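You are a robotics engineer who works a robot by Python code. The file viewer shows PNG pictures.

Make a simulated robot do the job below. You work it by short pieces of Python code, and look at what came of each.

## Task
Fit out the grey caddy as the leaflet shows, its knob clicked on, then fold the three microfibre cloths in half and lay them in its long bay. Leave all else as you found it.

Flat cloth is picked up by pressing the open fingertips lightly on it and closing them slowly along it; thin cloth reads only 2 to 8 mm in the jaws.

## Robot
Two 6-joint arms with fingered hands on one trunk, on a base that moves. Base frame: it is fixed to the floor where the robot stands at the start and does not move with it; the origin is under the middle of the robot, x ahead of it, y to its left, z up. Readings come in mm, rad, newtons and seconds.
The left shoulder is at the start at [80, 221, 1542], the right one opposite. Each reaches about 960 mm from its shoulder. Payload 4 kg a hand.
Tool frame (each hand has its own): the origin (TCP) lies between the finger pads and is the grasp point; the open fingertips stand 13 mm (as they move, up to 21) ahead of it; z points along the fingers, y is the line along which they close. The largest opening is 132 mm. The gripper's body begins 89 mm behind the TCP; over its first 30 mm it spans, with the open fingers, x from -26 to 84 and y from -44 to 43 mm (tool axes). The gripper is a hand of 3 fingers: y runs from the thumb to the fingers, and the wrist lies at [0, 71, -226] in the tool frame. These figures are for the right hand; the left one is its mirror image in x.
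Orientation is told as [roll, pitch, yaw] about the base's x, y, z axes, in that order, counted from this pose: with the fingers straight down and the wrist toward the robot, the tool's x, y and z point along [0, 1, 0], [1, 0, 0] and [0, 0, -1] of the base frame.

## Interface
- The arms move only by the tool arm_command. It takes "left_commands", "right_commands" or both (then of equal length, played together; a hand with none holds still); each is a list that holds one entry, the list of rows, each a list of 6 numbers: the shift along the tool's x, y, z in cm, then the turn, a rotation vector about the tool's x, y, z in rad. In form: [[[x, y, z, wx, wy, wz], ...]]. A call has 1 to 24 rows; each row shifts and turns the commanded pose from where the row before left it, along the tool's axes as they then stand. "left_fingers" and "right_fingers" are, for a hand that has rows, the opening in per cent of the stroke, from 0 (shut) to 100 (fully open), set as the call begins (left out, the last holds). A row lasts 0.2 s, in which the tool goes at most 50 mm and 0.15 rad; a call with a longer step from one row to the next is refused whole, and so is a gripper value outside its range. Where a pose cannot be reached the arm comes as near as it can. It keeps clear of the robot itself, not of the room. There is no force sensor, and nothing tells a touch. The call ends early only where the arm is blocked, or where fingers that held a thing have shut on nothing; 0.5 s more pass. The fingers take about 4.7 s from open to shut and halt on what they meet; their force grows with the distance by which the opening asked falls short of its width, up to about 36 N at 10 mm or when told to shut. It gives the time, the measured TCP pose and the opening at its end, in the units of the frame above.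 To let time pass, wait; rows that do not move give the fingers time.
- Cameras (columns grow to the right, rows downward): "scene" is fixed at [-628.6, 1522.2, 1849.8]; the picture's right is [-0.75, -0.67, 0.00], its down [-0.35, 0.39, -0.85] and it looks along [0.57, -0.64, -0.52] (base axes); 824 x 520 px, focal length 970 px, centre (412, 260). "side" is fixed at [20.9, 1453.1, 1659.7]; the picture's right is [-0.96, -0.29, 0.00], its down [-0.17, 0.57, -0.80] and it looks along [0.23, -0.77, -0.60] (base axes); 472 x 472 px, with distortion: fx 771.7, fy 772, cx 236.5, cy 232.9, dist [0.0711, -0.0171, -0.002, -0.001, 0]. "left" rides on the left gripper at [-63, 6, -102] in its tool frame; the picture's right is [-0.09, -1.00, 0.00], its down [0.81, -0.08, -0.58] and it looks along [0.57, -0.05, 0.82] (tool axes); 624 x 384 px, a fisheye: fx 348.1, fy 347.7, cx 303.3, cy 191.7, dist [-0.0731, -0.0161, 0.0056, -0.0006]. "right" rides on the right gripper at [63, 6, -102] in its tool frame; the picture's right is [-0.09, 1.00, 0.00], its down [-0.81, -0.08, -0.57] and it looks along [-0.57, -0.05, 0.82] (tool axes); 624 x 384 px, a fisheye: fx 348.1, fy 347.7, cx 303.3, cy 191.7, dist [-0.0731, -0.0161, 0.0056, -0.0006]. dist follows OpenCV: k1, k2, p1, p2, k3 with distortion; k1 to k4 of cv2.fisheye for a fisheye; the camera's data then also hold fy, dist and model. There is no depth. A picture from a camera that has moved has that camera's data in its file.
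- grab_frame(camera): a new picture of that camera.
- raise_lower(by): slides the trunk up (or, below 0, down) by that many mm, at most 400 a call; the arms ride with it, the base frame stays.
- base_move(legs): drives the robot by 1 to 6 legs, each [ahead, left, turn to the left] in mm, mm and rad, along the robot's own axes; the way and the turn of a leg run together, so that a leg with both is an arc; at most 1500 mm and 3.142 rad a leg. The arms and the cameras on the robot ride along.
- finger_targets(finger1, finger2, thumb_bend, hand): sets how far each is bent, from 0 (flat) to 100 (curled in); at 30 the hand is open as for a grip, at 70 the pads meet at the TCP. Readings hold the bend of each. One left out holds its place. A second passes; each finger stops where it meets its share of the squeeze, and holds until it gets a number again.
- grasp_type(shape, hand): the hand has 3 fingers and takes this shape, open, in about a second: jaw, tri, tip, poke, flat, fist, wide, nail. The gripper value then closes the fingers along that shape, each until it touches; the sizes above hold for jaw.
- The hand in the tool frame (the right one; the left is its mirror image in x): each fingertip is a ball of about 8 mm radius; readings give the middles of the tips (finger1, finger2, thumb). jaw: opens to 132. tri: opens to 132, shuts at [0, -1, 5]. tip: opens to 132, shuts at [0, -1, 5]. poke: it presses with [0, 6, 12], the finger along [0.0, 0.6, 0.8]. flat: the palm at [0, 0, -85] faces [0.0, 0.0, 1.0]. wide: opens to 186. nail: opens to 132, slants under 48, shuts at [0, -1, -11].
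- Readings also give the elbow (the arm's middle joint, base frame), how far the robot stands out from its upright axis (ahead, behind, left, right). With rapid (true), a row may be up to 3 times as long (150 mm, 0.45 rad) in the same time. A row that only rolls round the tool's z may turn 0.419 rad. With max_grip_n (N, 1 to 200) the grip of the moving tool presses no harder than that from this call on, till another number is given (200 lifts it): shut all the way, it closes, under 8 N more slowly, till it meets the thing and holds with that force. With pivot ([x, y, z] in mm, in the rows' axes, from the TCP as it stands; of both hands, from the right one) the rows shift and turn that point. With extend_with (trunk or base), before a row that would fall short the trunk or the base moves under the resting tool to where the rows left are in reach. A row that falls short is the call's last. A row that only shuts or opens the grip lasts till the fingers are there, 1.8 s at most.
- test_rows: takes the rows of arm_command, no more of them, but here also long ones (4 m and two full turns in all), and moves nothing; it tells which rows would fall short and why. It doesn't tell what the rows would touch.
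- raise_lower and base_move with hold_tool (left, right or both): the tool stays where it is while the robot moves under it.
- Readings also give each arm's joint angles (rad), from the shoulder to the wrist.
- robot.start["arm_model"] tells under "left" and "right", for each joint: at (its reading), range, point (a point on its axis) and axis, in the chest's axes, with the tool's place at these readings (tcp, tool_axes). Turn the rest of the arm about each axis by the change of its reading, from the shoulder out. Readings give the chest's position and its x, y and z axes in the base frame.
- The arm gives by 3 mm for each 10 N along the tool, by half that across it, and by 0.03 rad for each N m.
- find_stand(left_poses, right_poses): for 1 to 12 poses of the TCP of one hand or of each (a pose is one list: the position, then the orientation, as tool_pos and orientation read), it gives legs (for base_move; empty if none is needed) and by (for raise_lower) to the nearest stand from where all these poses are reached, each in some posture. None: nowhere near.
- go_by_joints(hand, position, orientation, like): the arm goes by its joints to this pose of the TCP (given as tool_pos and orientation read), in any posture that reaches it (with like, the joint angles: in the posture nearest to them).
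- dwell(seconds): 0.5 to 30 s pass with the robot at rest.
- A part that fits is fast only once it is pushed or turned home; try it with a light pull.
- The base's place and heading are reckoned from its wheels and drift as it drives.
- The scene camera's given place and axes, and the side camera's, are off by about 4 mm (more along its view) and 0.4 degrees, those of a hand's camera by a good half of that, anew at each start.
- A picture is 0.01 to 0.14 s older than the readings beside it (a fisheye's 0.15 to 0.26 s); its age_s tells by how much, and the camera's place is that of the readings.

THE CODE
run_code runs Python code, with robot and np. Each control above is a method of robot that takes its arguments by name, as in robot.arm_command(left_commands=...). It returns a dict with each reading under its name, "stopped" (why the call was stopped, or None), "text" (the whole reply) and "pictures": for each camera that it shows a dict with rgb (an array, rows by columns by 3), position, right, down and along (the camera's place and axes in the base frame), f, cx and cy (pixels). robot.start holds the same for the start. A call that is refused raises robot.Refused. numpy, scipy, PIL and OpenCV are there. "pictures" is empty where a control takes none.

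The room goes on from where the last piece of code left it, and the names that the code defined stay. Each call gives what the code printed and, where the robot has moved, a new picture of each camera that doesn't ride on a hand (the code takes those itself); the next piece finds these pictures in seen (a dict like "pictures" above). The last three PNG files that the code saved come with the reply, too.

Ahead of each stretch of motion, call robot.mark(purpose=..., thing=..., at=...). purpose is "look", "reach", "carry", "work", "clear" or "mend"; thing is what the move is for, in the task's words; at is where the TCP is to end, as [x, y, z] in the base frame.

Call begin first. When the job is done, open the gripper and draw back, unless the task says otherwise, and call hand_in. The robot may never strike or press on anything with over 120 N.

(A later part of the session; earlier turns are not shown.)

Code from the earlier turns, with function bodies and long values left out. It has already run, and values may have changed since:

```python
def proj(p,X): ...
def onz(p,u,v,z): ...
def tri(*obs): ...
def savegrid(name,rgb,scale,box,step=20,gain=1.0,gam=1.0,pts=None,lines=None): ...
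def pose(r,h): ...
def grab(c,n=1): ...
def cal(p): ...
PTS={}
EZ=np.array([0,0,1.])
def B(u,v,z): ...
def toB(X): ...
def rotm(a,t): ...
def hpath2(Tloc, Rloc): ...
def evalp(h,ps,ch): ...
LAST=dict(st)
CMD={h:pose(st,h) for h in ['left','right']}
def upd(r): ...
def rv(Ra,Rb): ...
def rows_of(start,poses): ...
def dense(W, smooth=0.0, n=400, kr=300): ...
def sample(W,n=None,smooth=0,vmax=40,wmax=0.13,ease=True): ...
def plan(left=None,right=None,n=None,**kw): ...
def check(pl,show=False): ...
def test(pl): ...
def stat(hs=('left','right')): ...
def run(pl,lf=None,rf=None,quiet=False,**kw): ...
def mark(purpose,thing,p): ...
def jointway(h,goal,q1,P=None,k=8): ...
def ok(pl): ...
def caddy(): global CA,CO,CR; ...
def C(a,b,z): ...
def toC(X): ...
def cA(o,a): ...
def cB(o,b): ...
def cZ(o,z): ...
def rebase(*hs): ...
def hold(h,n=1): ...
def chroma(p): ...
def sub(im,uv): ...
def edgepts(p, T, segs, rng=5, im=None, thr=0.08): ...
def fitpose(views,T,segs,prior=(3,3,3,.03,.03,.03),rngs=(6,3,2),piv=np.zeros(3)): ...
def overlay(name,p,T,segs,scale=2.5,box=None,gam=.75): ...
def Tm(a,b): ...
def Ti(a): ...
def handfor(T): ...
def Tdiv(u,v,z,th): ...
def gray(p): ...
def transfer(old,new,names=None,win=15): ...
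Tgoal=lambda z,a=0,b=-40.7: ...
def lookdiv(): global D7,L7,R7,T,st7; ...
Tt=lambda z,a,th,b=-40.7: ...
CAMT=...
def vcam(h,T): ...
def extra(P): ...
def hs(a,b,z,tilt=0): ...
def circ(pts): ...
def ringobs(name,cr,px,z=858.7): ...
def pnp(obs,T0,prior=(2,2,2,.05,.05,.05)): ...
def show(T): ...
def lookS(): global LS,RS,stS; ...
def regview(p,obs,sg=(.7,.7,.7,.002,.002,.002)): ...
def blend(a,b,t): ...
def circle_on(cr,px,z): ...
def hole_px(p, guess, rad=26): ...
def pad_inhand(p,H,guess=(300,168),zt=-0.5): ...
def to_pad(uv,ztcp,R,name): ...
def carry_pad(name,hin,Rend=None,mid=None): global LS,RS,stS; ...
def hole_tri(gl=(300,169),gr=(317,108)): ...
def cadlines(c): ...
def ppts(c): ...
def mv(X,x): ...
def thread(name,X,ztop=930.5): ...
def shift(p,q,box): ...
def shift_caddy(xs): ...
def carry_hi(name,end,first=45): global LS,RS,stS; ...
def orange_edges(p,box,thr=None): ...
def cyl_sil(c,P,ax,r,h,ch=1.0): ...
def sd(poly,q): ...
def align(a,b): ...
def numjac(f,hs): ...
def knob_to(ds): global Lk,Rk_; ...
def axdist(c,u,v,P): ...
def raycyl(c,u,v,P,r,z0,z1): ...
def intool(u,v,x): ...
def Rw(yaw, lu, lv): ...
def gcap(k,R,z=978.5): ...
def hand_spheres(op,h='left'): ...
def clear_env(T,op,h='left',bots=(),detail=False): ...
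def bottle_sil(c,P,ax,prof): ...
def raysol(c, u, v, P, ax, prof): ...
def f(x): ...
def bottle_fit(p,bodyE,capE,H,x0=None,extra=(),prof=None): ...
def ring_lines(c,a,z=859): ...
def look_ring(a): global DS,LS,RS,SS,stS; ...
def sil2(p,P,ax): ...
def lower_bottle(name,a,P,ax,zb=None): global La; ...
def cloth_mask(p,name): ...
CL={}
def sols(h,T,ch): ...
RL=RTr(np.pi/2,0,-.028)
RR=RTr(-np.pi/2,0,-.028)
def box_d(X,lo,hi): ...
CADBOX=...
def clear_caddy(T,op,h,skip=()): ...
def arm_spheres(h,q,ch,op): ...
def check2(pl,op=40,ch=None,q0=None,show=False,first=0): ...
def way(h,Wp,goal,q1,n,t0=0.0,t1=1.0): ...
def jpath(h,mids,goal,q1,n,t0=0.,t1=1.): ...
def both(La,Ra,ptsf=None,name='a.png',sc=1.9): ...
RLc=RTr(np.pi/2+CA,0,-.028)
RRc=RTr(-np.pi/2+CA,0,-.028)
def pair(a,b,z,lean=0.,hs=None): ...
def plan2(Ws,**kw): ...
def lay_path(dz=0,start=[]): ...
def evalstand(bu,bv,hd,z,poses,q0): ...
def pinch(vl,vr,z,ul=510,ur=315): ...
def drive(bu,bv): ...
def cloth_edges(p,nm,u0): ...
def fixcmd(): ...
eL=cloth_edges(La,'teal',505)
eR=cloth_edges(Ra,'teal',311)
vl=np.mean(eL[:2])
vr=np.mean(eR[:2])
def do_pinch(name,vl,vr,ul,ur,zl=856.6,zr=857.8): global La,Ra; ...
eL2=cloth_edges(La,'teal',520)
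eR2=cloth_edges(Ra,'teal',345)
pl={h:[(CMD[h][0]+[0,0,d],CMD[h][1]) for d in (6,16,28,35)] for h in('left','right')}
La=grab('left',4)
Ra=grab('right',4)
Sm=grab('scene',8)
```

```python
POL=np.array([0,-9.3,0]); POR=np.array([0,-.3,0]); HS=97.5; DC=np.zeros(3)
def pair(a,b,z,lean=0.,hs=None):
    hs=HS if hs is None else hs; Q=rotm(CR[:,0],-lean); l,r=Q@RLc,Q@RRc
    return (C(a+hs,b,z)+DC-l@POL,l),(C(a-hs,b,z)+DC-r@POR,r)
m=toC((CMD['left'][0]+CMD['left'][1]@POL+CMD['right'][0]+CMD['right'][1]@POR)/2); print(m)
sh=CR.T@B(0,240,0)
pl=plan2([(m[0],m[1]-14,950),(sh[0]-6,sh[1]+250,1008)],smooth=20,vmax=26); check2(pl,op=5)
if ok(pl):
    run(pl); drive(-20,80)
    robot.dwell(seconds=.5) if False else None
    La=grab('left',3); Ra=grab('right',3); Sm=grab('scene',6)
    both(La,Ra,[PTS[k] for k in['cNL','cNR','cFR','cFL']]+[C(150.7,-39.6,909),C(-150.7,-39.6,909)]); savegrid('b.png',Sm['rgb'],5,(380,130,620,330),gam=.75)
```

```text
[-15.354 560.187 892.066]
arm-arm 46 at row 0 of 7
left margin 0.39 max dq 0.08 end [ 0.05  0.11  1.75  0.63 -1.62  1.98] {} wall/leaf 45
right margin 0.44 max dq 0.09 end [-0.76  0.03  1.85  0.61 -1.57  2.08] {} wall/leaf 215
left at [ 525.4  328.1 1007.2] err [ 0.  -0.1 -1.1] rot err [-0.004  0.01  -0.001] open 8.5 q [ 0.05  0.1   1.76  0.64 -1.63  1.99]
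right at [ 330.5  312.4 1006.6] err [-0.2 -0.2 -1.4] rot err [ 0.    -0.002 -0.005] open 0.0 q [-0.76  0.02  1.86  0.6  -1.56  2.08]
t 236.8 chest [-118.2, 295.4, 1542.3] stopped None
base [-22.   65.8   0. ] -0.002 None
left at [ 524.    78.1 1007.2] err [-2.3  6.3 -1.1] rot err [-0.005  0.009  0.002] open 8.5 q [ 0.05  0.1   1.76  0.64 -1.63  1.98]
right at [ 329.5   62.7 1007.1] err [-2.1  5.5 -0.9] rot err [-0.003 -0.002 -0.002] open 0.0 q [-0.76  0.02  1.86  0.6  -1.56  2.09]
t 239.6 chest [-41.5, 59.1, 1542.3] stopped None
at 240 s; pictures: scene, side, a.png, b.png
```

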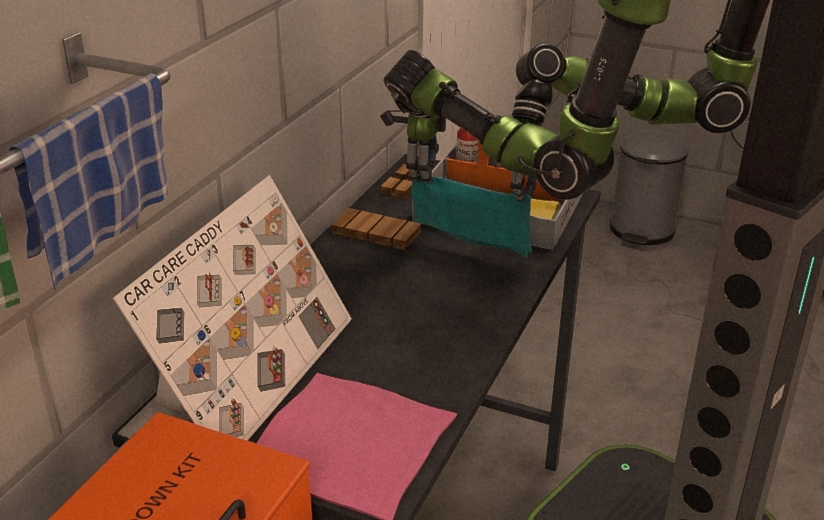

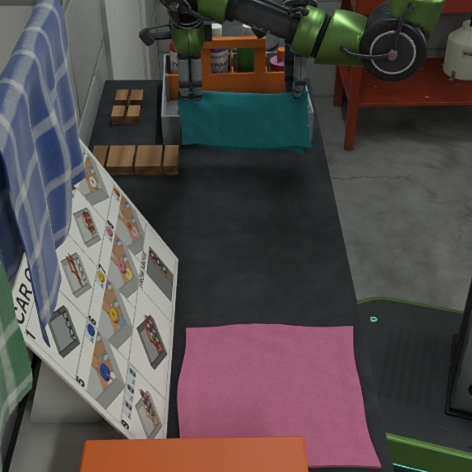

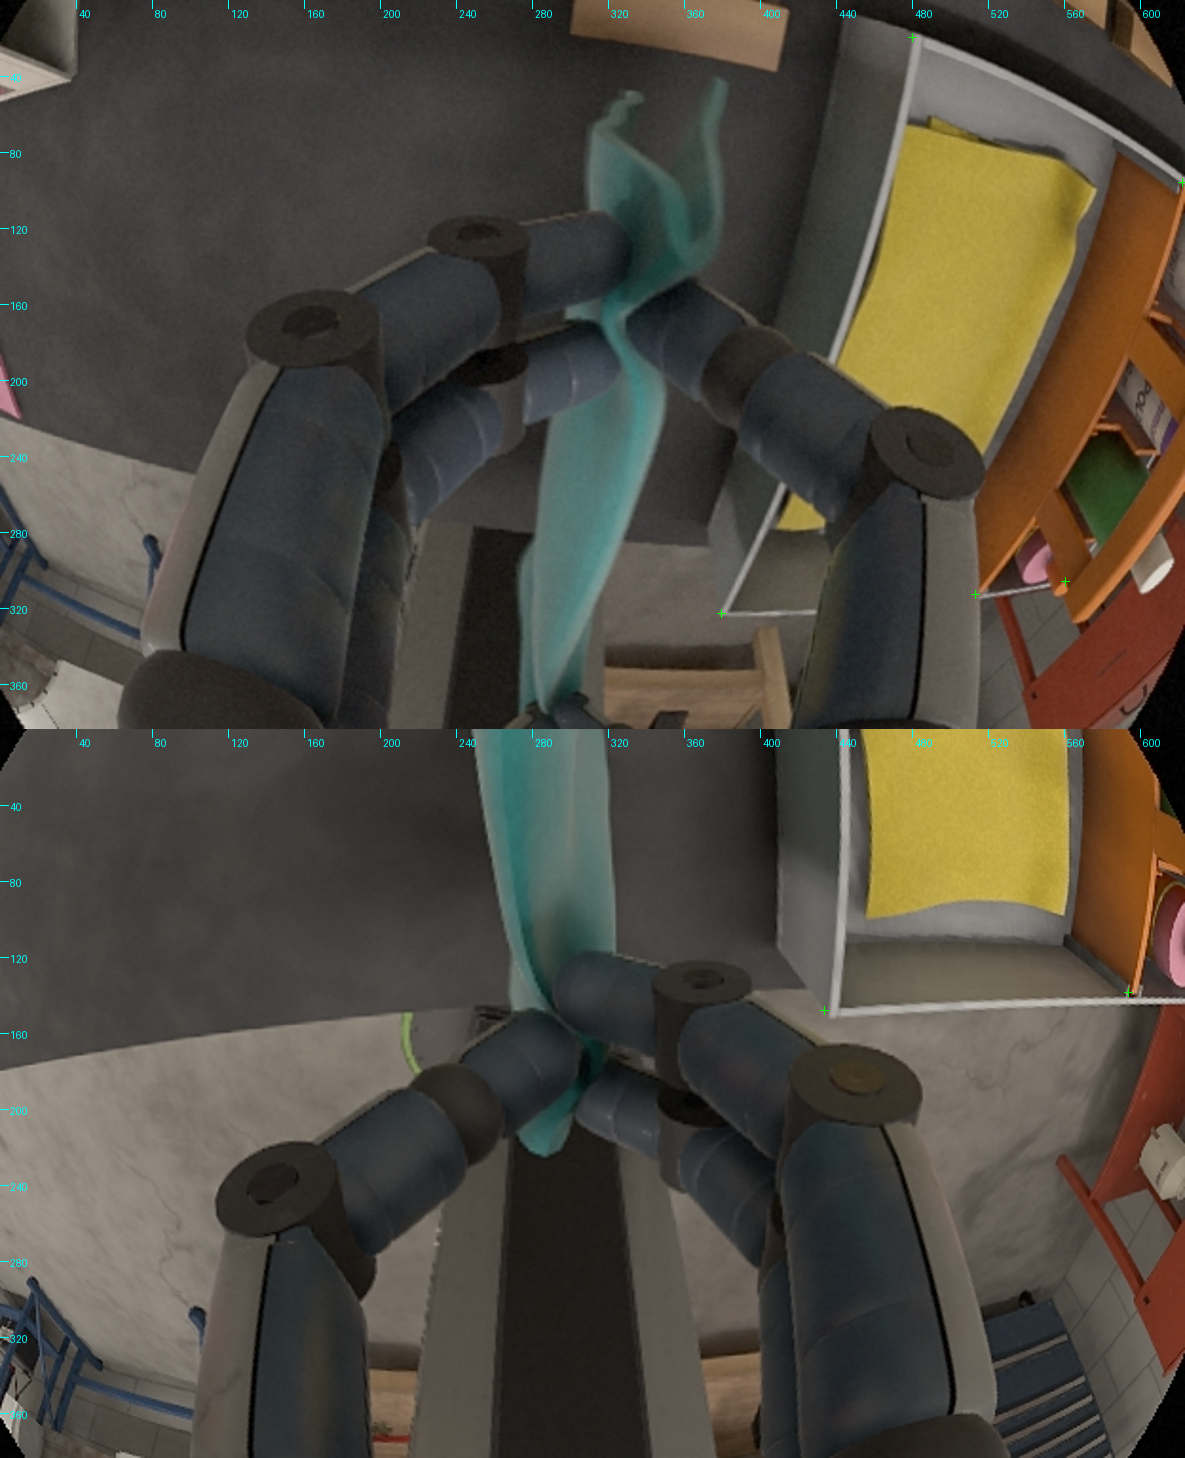

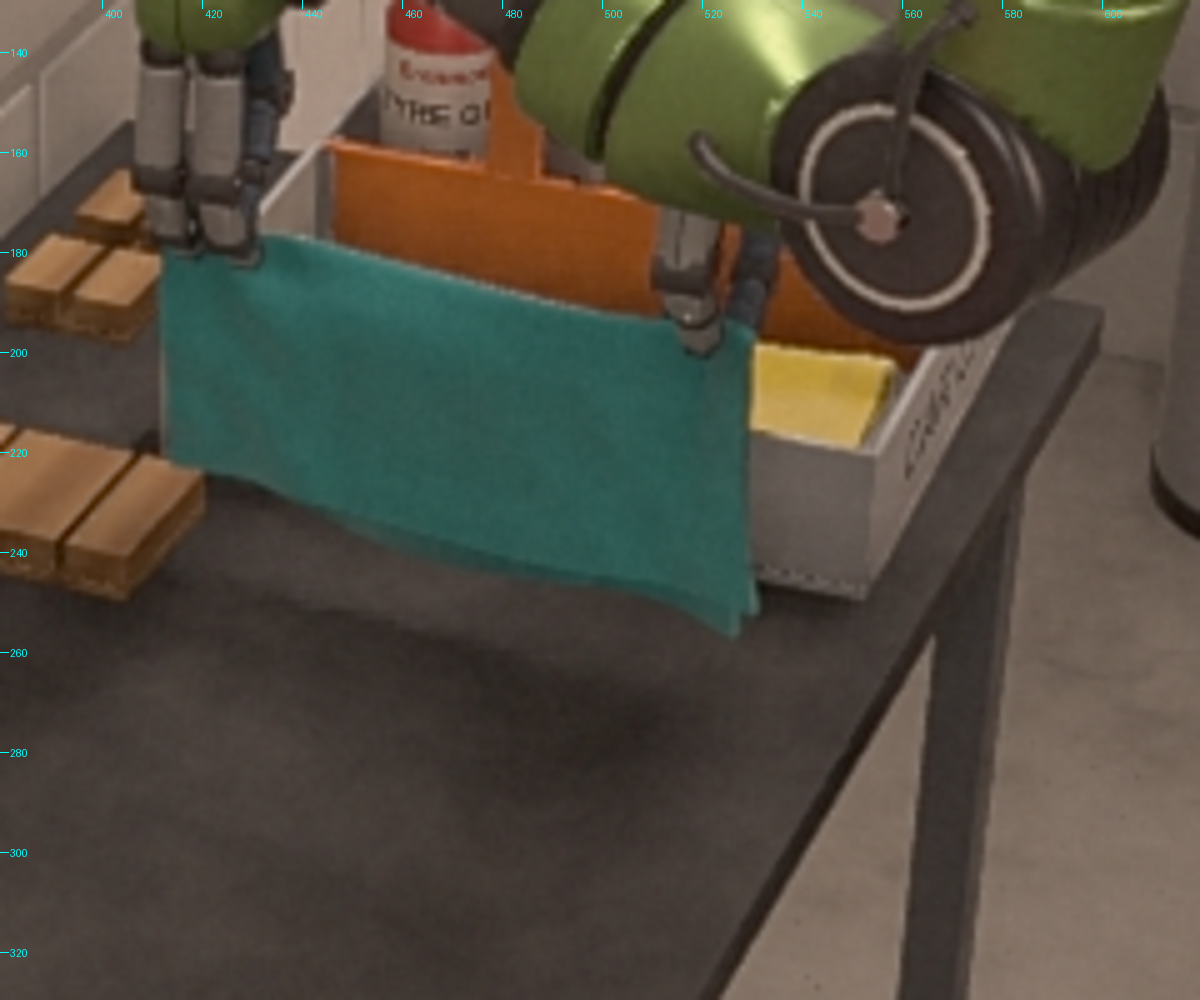

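```python
La=grab('left',4); Ra=grab('right',4)
print(La['position'],Ra['position'],LAST['left_tool_pos'])
def camtcp(p,h): return np.array(p['position'])-np.array([p['right'],p['down'],p['along']]).T@(CAMT[h][1].T@CAMT[h][0])
print(toB(camtcp(La,'left')).round(1),toB(camtcp(Ra,'right')).round(1))
KP=[PTS[k] for k in['cNL','cNR']]+[C(150.7,-39.6,909),C(-150.7,-39.6,909)]
savegrid('a.png',La['rgb'],3.4,(270,0,624,340),gam=.7,step=10,pts=[proj(cal(La),X) for X in KP])
savegrid('b.png',Ra['rgb'],5,(400,60,624,180),gam=.7,step=10,pts=[proj(cal(Ra),X) for X in KP])
```

```text
[ 533.   264.3 1108.2] [ 354.1  180.3 1109.7] [472.8, 239.0, 1007.2]
[ 525.8   77.9 1007.2] [ 330.3   61.3 1007. ]
at 241 s; pictures: a.png, b.png
```

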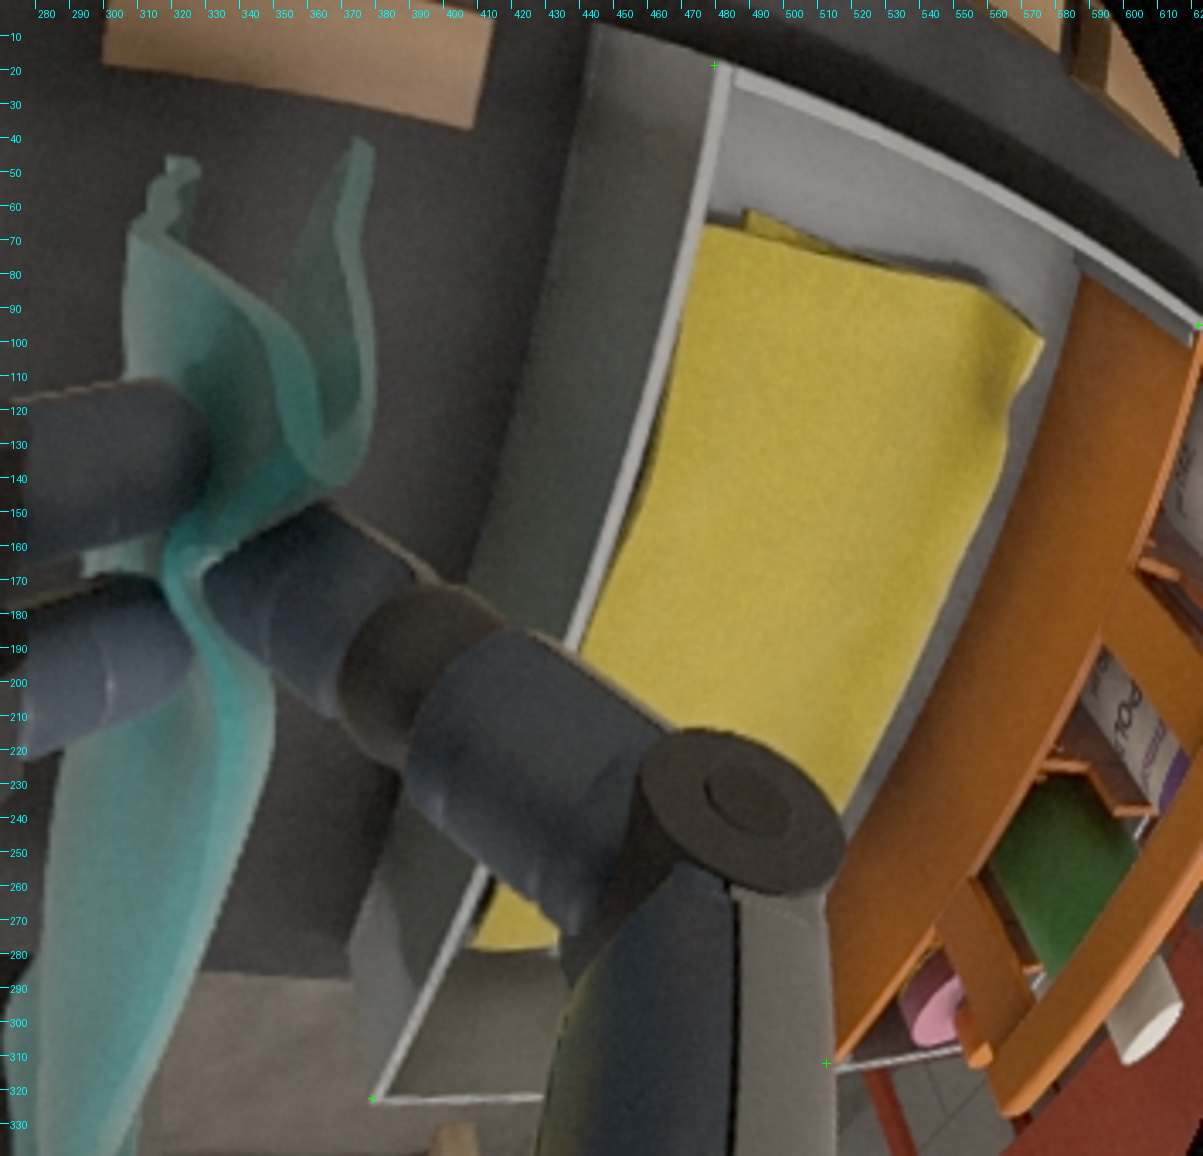

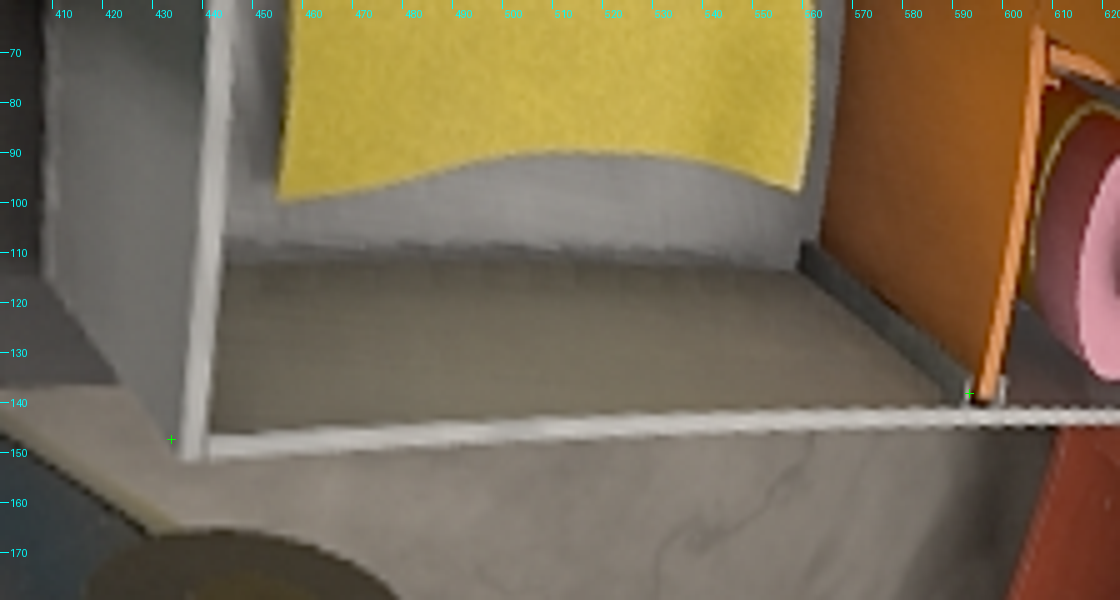

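```python
def sync(La,Ra):
    for h,p,e in(('left',La,B(-.6,0,0)),('right',Ra,B(.3,0,0))):
        R=np.array([p['right'],p['down'],p['along']]).T@CAMT[h][1].T; d=camtcp(p,h)-e-CMD[h][0]; d[2]=0; w=R@rv(CMD[h][1],R)
        CMD[h]=(CMD[h][0]+d,rotm(EZ,w[2])@CMD[h][1]); print(h,'sync',toB(d).round(1),w.round(3))
sync(La,Ra); DC=CR@np.array([-1,-2.5,0])
def clear_caddy(T,op,h,skip=()):
    S=hand_spheres(op,h); X=T[0]+S[:,:3]@T[1].T; X=(X-CO-DC)@CR
    return {k:float((box_d(X,np.array(a),np.array(b))-S[:,3]).min()) for k,(a,b) in CADBOX.items() if k not in skip}
pl=plan2([(-3,195,1003),(0,150,995),(0,110,982,.03),(0,75,954,.1),(0,45,917,.19),(0,13,887,.27)],smooth=14,vmax=20); Q=check2(pl,op=8)
l,r_=pair(0,13,887,.27); print(min(clear_caddy(l,26,'left').values()),min(clear_caddy(r_,26,'right').values()))
if ok(pl):
    mark('carry','teal cloth',pl['left'][-1][0]); run(pl)
    La=grab('left',4); Ra=grab('right',4); both(La,Ra)
```

```text
left sync [0.1 6.  0. ] [-0.008  0.007  0.002]
right sync [-1.6  4.   0. ] [ 0.    -0.003 -0.003]
arm-arm 62 at row 0 of 15
left margin 0.41 max dq 0.10 end [-0.28  0.4   0.91  0.97 -0.91  1.74] {'wallB': 30, 'div': 22, 'bar': 28, 'post2': 23} wall/leaf 133
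right margin 0.29 max dq 0.05 end [-0.31 -0.05  1.61  0.4  -1.57  1.53] {'wallF': 32, 'div': 19, 'bar': 19, 'post1': 14} wall/leaf 328
16.646955294273837 9.5110698942649
left at [ 534.1 -152.6  884.3] err [-3.6 -1.2 -0.5] rot err [-0.006  0.009  0.003] open 8.0 q [-0.28  0.38  0.95  0.97 -0.92  1.75]
right at [ 342.9 -165.7  886. ] err [-0.2  1.  -1.1] rot err [-0.006 -0.003  0.001] open 0.0 q [-0.32 -0.06  1.62  0.39 -1.56  1.54]
t 244.8 chest [-40.5, 56.9, 1542.3] stopped None
at 245 s; pictures: scene, side, a.png
```

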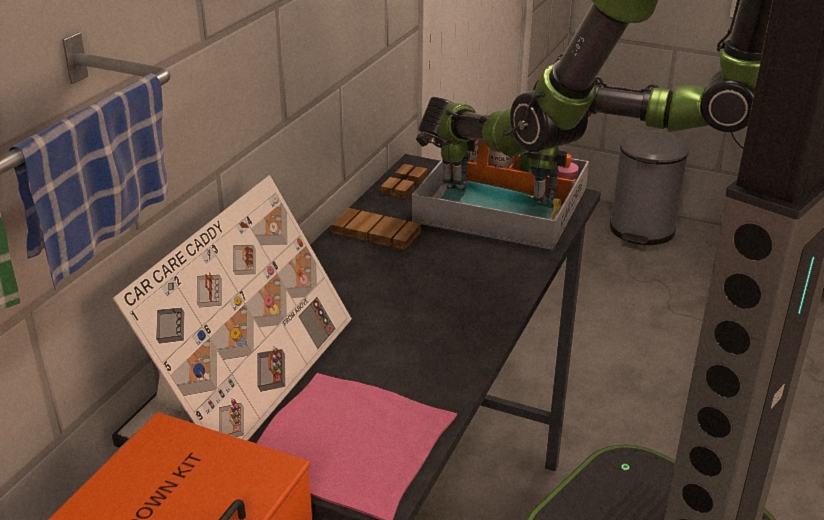

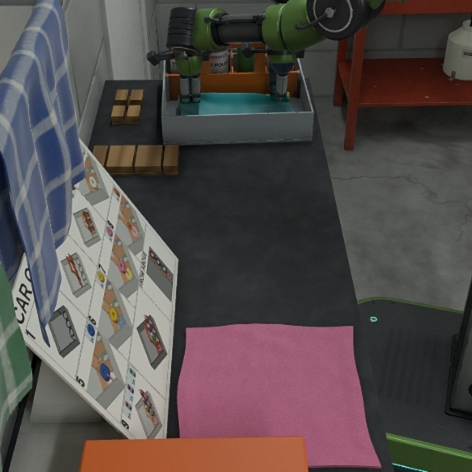

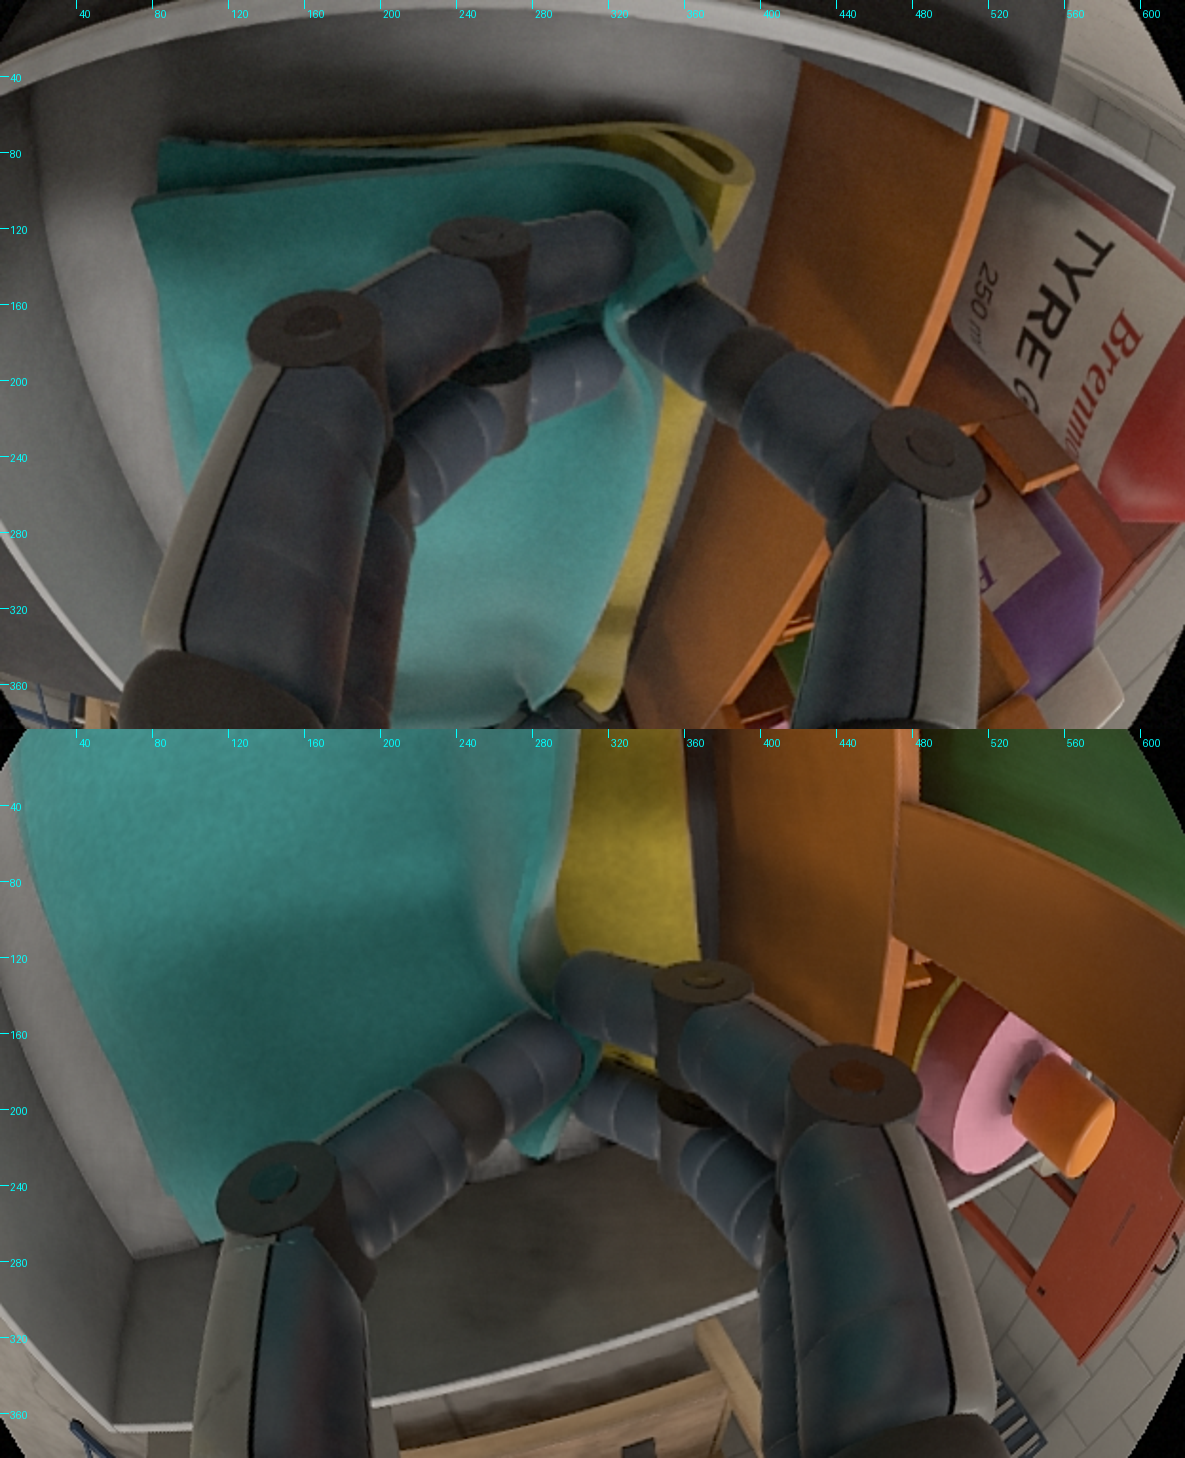

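```python
mark('clear','teal cloth',pair(-5,95,965,0)[0][0])
run({h:[CMD[h]] for h in('left','right')},lf=20,rf=20,quiet=True); print(LAST['left_opening'],LAST['right_opening'])
pl=plan2([(0,17,912,.25),(0,45,948,.12),(-5,95,965,0)],smooth=15,vmax=30); check2(pl,op=27)
run(pl)
La=grab('left',4); Ra=grab('right',4); both(La,Ra); LTb,RTb=La,Ra
```

```text
27.0 26.0
arm-arm 80 at row 1 of 6
left margin 0.70 max dq 0.13 end [-0.25  0.27  1.41  0.56 -1.31  2.12] {'wallB': 31, 'div': 22, 'bar': 21, 'post2': 20} wall/leaf 133
right margin 0.29 max dq 0.08 end [-0.37 -0.07  1.83  0.68 -1.71  1.7 ] {'wallF': 32, 'div': 18, 'bar': 11, 'post1': 11} wall/leaf 328
left at [527.3 -69.6 964.7] err [-2.9 -0.3 -0.6] rot err [-0.007  0.01   0.001] open 27.0 q [-0.24  0.26  1.43  0.57 -1.32  2.13]
right at [335.2 -83.3 964.2] err [-0.3  1.6 -0.8] rot err [-0.002  0.002  0.   ] open 25.8 q [-0.38 -0.08  1.84  0.67 -1.7   1.71]
t 247.8 chest [-40.6, 57.1, 1542.3] stopped None
at 248 s; pictures: scene, side, a.png
```

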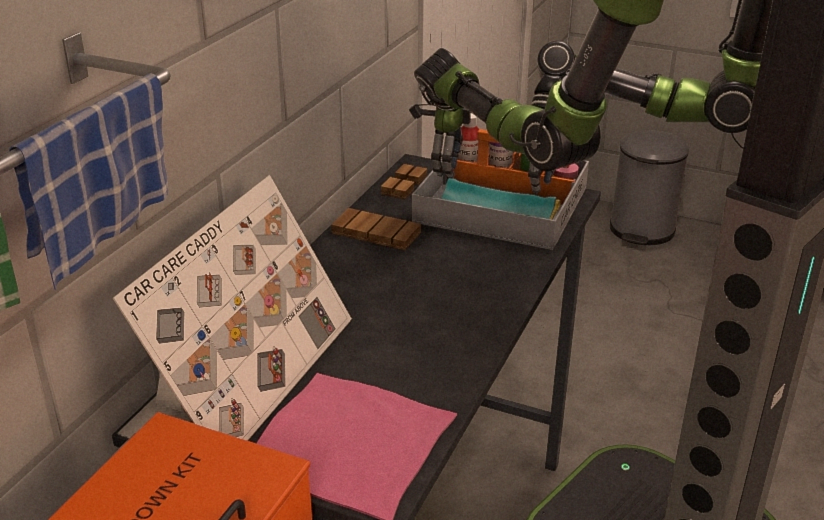

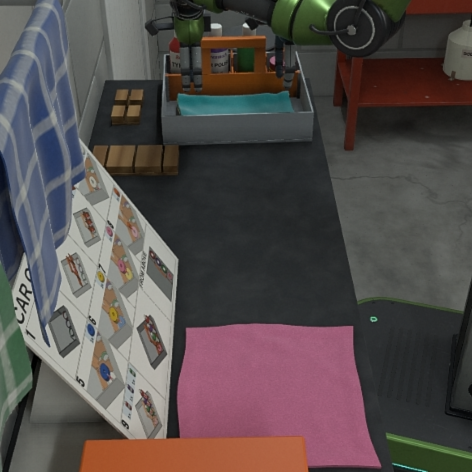

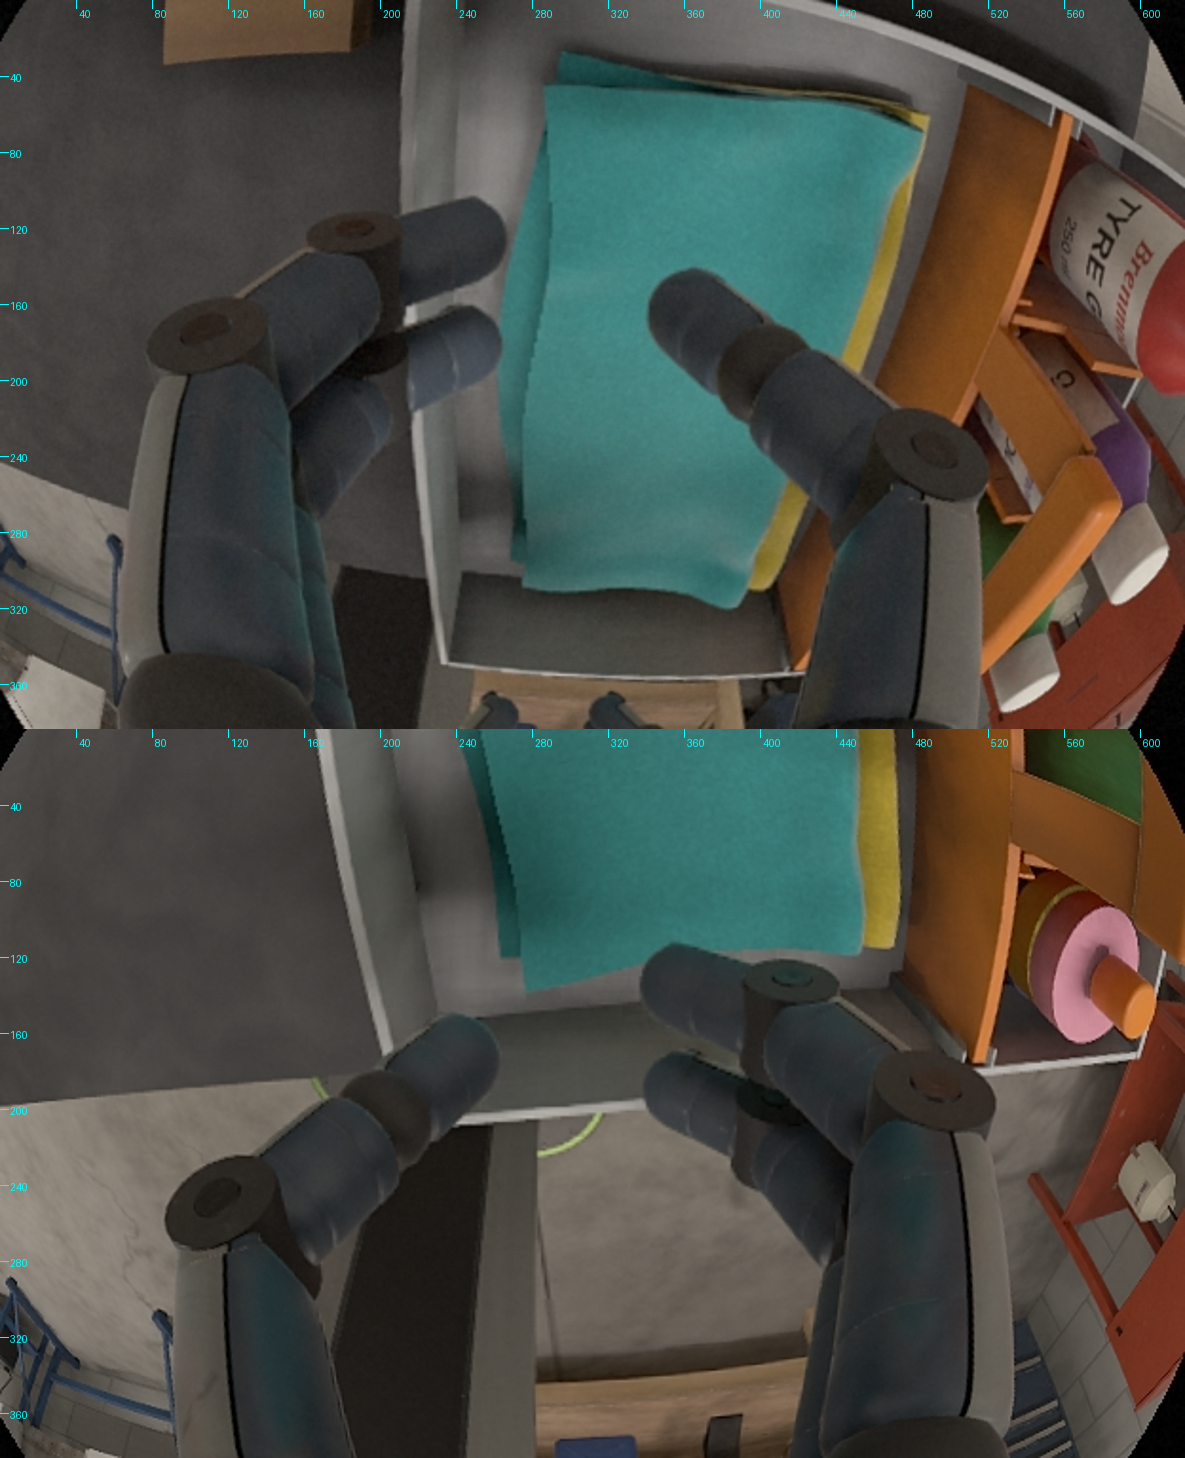

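```python
Dm=grab('side',8)
for nm,a,b in [('teal near fold',(388,319),(453,118)),('teal near top',(275,308),(276,137)),('teal near bottom',(269,294),(263,120)),('yellow near fold',(403,309),(470,115))]:
    X,e=tri((cal(La),*a),(cal(Ra),*b)); print(nm,toC(X-DC).round(1),e)
X,e=tri((cal(La),486,68),(cal(Dm),177,94.5)); print('teal far fold',toC(X).round(1),e)
print([toC(onz(cal(La),u,v,z)-DC).round(1) for u,v,z in[(287,45,866),(295,27,858),(264,180,856),(287,170,866),(489,61,865)]])
mark('reach','pink cloth',B(507,655,858)); drive(-40,595)
La=grab('left',2); Ra=grab('right',2); La=grab('left',2); Ra=grab('right',2); sync(La,Ra)
l,r_=pinch(653,659,900,507,312)
pl=plan(left=[(l[0]+B(0,-55,45),RL),l],right=[(r_[0]+B(0,-60,45),RR),r_],smooth=25,vmax=38); check2(pl)
if ok(pl):
    run(pl,lf=33,rf=33)
    La=grab('left',4); Ra=grab('right',4); both(La,Ra,[B(u,v,846.5) for u,v in CL['pink'][::25]])
```

```text
teal near fold [-119.8    2.7  885.7] [1.4, 1.4]
teal near top [-133.   112.3  868.5] [1.4, 1.4]
teal near bottom [-124.8  119.9  857.6] [0.9, 0.9]
yellow near fold [-124.7  -17.8  870.1] [1.9, 1.9]
teal far fold [123.4  -3.5 880. ] [1.7, 1.7]
[array([112. , 118.5, 866. ]), array([122.5, 115.1, 858. ]), array([  9. , 128.4, 856. ]), array([ 25.7, 112. , 866. ]), array([125.8, -11.5, 865. ])]
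base [-48.8 598.1   0. ] 0.001 None
left at [502.1 464.4 964.7] err [-1.7 -0.3 -0.6] rot err [-0.005  0.01  -0.001] open 27.0 q [-0.25  0.26  1.42  0.56 -1.32  2.13]
right at [310.2 450.6 964.3] err [ 1.   2.  -0.7] rot err [-0.005  0.002 -0.001] open 25.8 q [-0.37 -0.07  1.83  0.67 -1.7   1.71]
t 250.7 chest [-233.7, 557.7, 1542.3] stopped None
left sync [0.4 0.4 0. ] [-0.009  0.008 -0.001]
right sync [1.3 1.5 0. ] [-0.003 -0.001 -0.002]
arm-arm 50 at row 7 of 8
left margin 0.54 max dq 0.07 end [ 0.15  0.1   1.44  0.66 -1.45  1.69] {} wall/leaf 43
right margin 0.34 max dq 0.10 end [-0.89  0.11  1.43  0.6  -1.21  2.02] {} wall/leaf 211
left at [504.5 651.  898.7] err [-2.5 -2.  -1.3] rot err [-0.007  0.012  0.003] open 43.0 q [ 0.15  0.1   1.45  0.67 -1.46  1.7 ]
right at [311.6 657.4 898.8] err [-0.4 -1.6 -1.2] rot err [-0.     0.002  0.003] open 42.5 q [-0.89  0.11  1.44  0.59 -1.21  2.02]
t 253.6 chest [-232.7, 555.2, 1542.3] stopped None
at 254 s; pictures: scene, side, a.png
```

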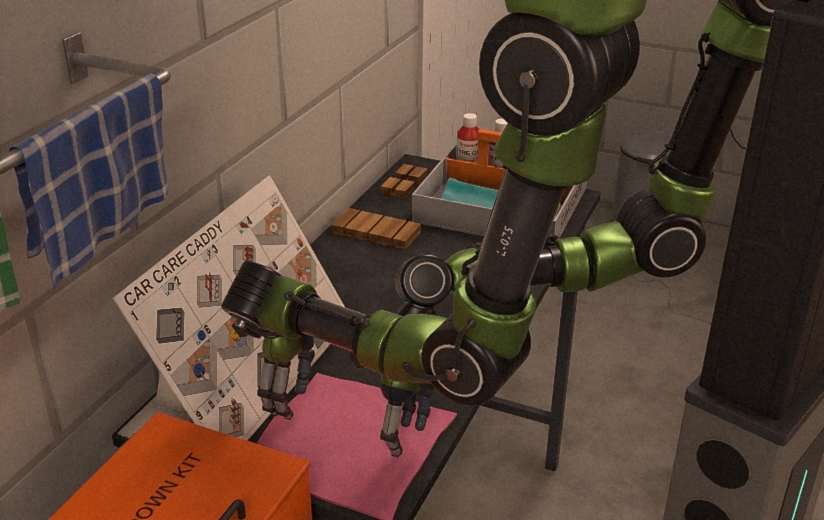

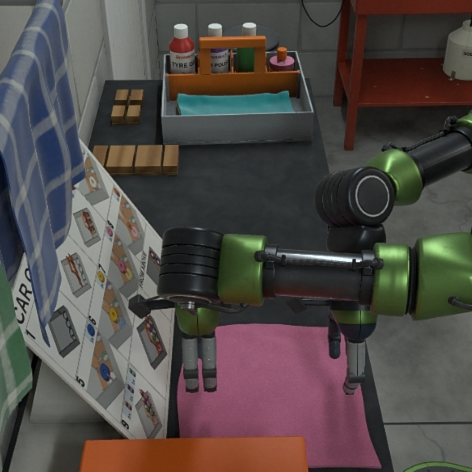

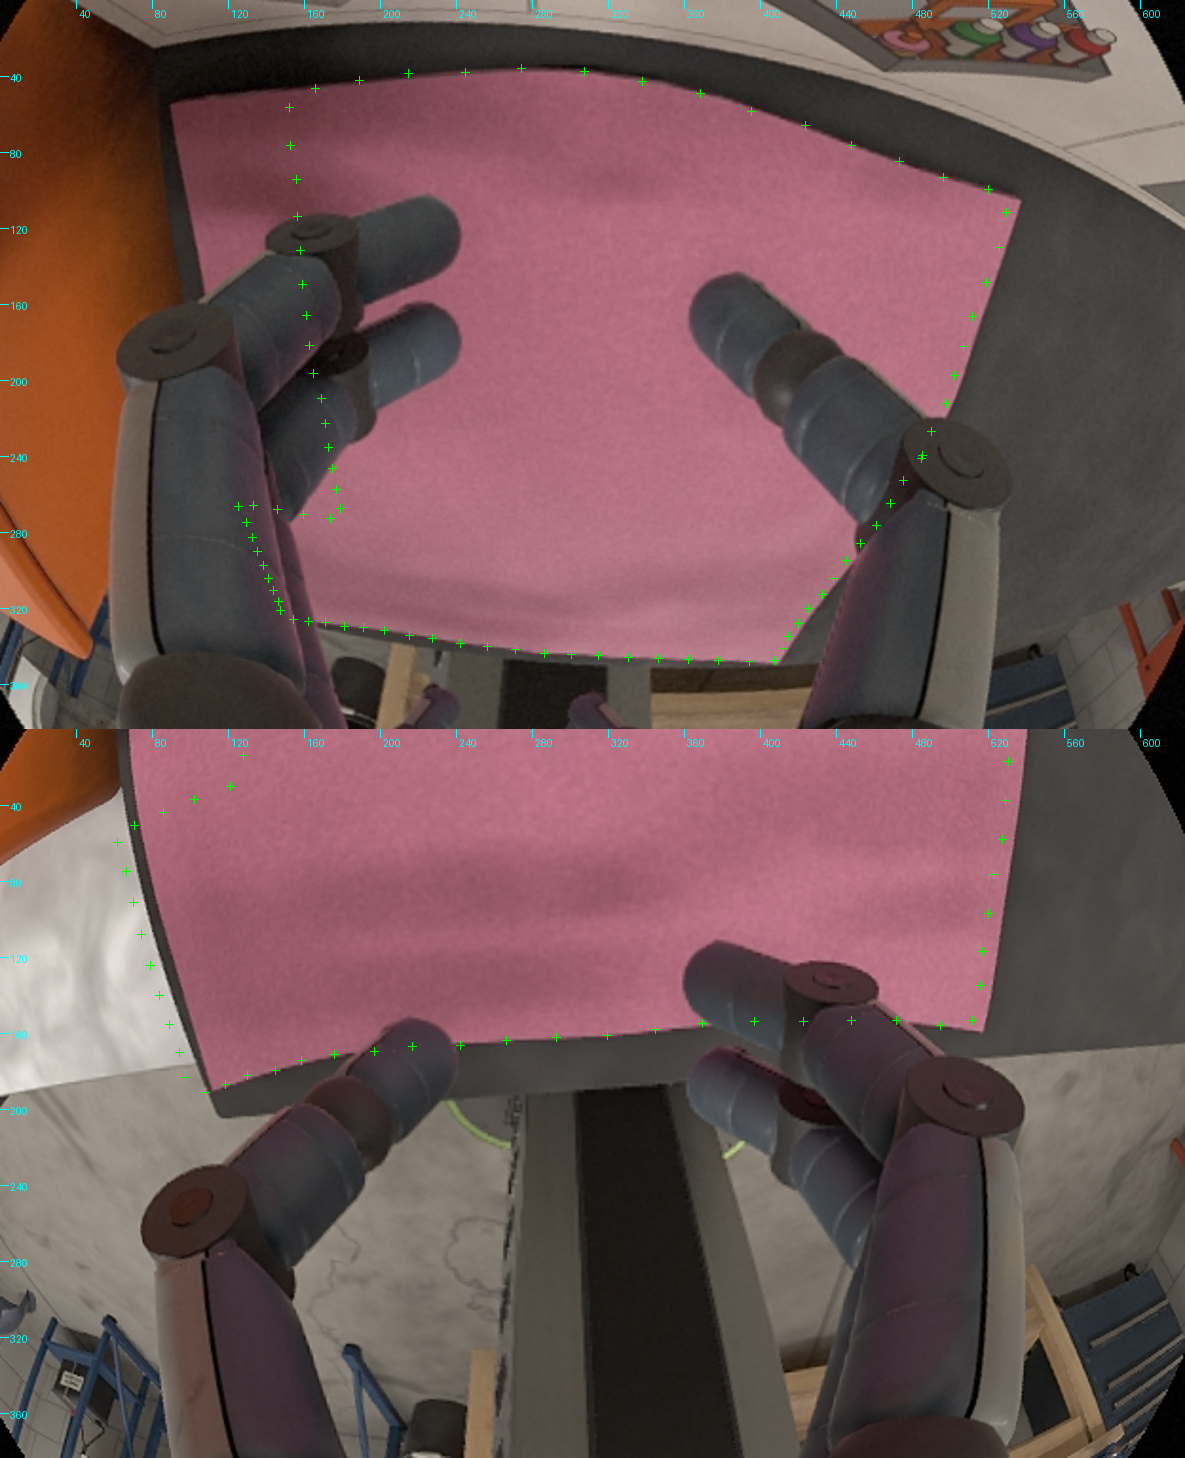

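```python
for h,e in(('left',B(-.6,0,-.6)),('right',B(.3,0,-1.0))):
    p,R=pose(LAST,h); CMD[h]=(p-e,R)
eL=cloth_edges(La,'pink',506); eR=cloth_edges(Ra,'pink',312); print(eL[:2],eR[:2])
vl=np.mean(eL[:2]); vr=np.mean(eR[:2]); print(vl,vr)
print('far edge',toB(onz(cal(La),290,36,846.5)).round(1),'near edge',toB(onz(cal(Ra),300,162,846.5)).round(1))
if abs(vl-646)<6 and abs(vr-651)<6: do_pinch('pink cloth',vl+5.5,vr+5.5,508,313,856.3,857.0)
```

```text
(np.float64(521.7196650208083), np.float64(767.4805499099298)) (np.float64(524.1680094610638), np.float64(770.2771761319713))
644.6001074653691 647.2225927965176
far edge [540.4 662.3 846.5] near edge [286.9 657.5 846.5]
left at [507.7 650.  857. ] err [-1.  -0.1  0.7] rot err [-0.002  0.    -0.003] open 43.0 q [ 0.15  0.12  1.29  0.68 -1.35  1.6 ]
right at [312.6 652.8 857.9] err [0.2 0.1 0.9] rot err [0.002 0.    0.001] open 43.0 q [-0.88  0.13  1.29  0.63 -1.11  1.93]
t 254.9 chest [-233.3, 555.0, 1542.4] stopped None
left at [507.5 649.9 856.1] err [-1.2 -0.2 -0.2] rot err [ 0.     0.002 -0.004] open 9.2 q [ 0.15  0.12  1.29  0.68 -1.35  1.6 ]
right at [313.1 651.9 856.9] err [ 0.7 -0.8 -0.1] rot err [ 0.    -0.     0.001] open 2.8 q [-0.88  0.13  1.29  0.63 -1.11  1.93]
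t 257.7 chest [-233.0, 554.8, 1542.2] stopped None
[[-12.7, 3.4, 3.9], [11.3, 2.5, 3.4], [0.2, -15.7, 2.0]] [[11.9, 2.1, 5.8], [-12.3, 3.2, 3.9], [0.7, -13.5, 3.3]]
at 258 s; pictures: scene, side, a.png
```

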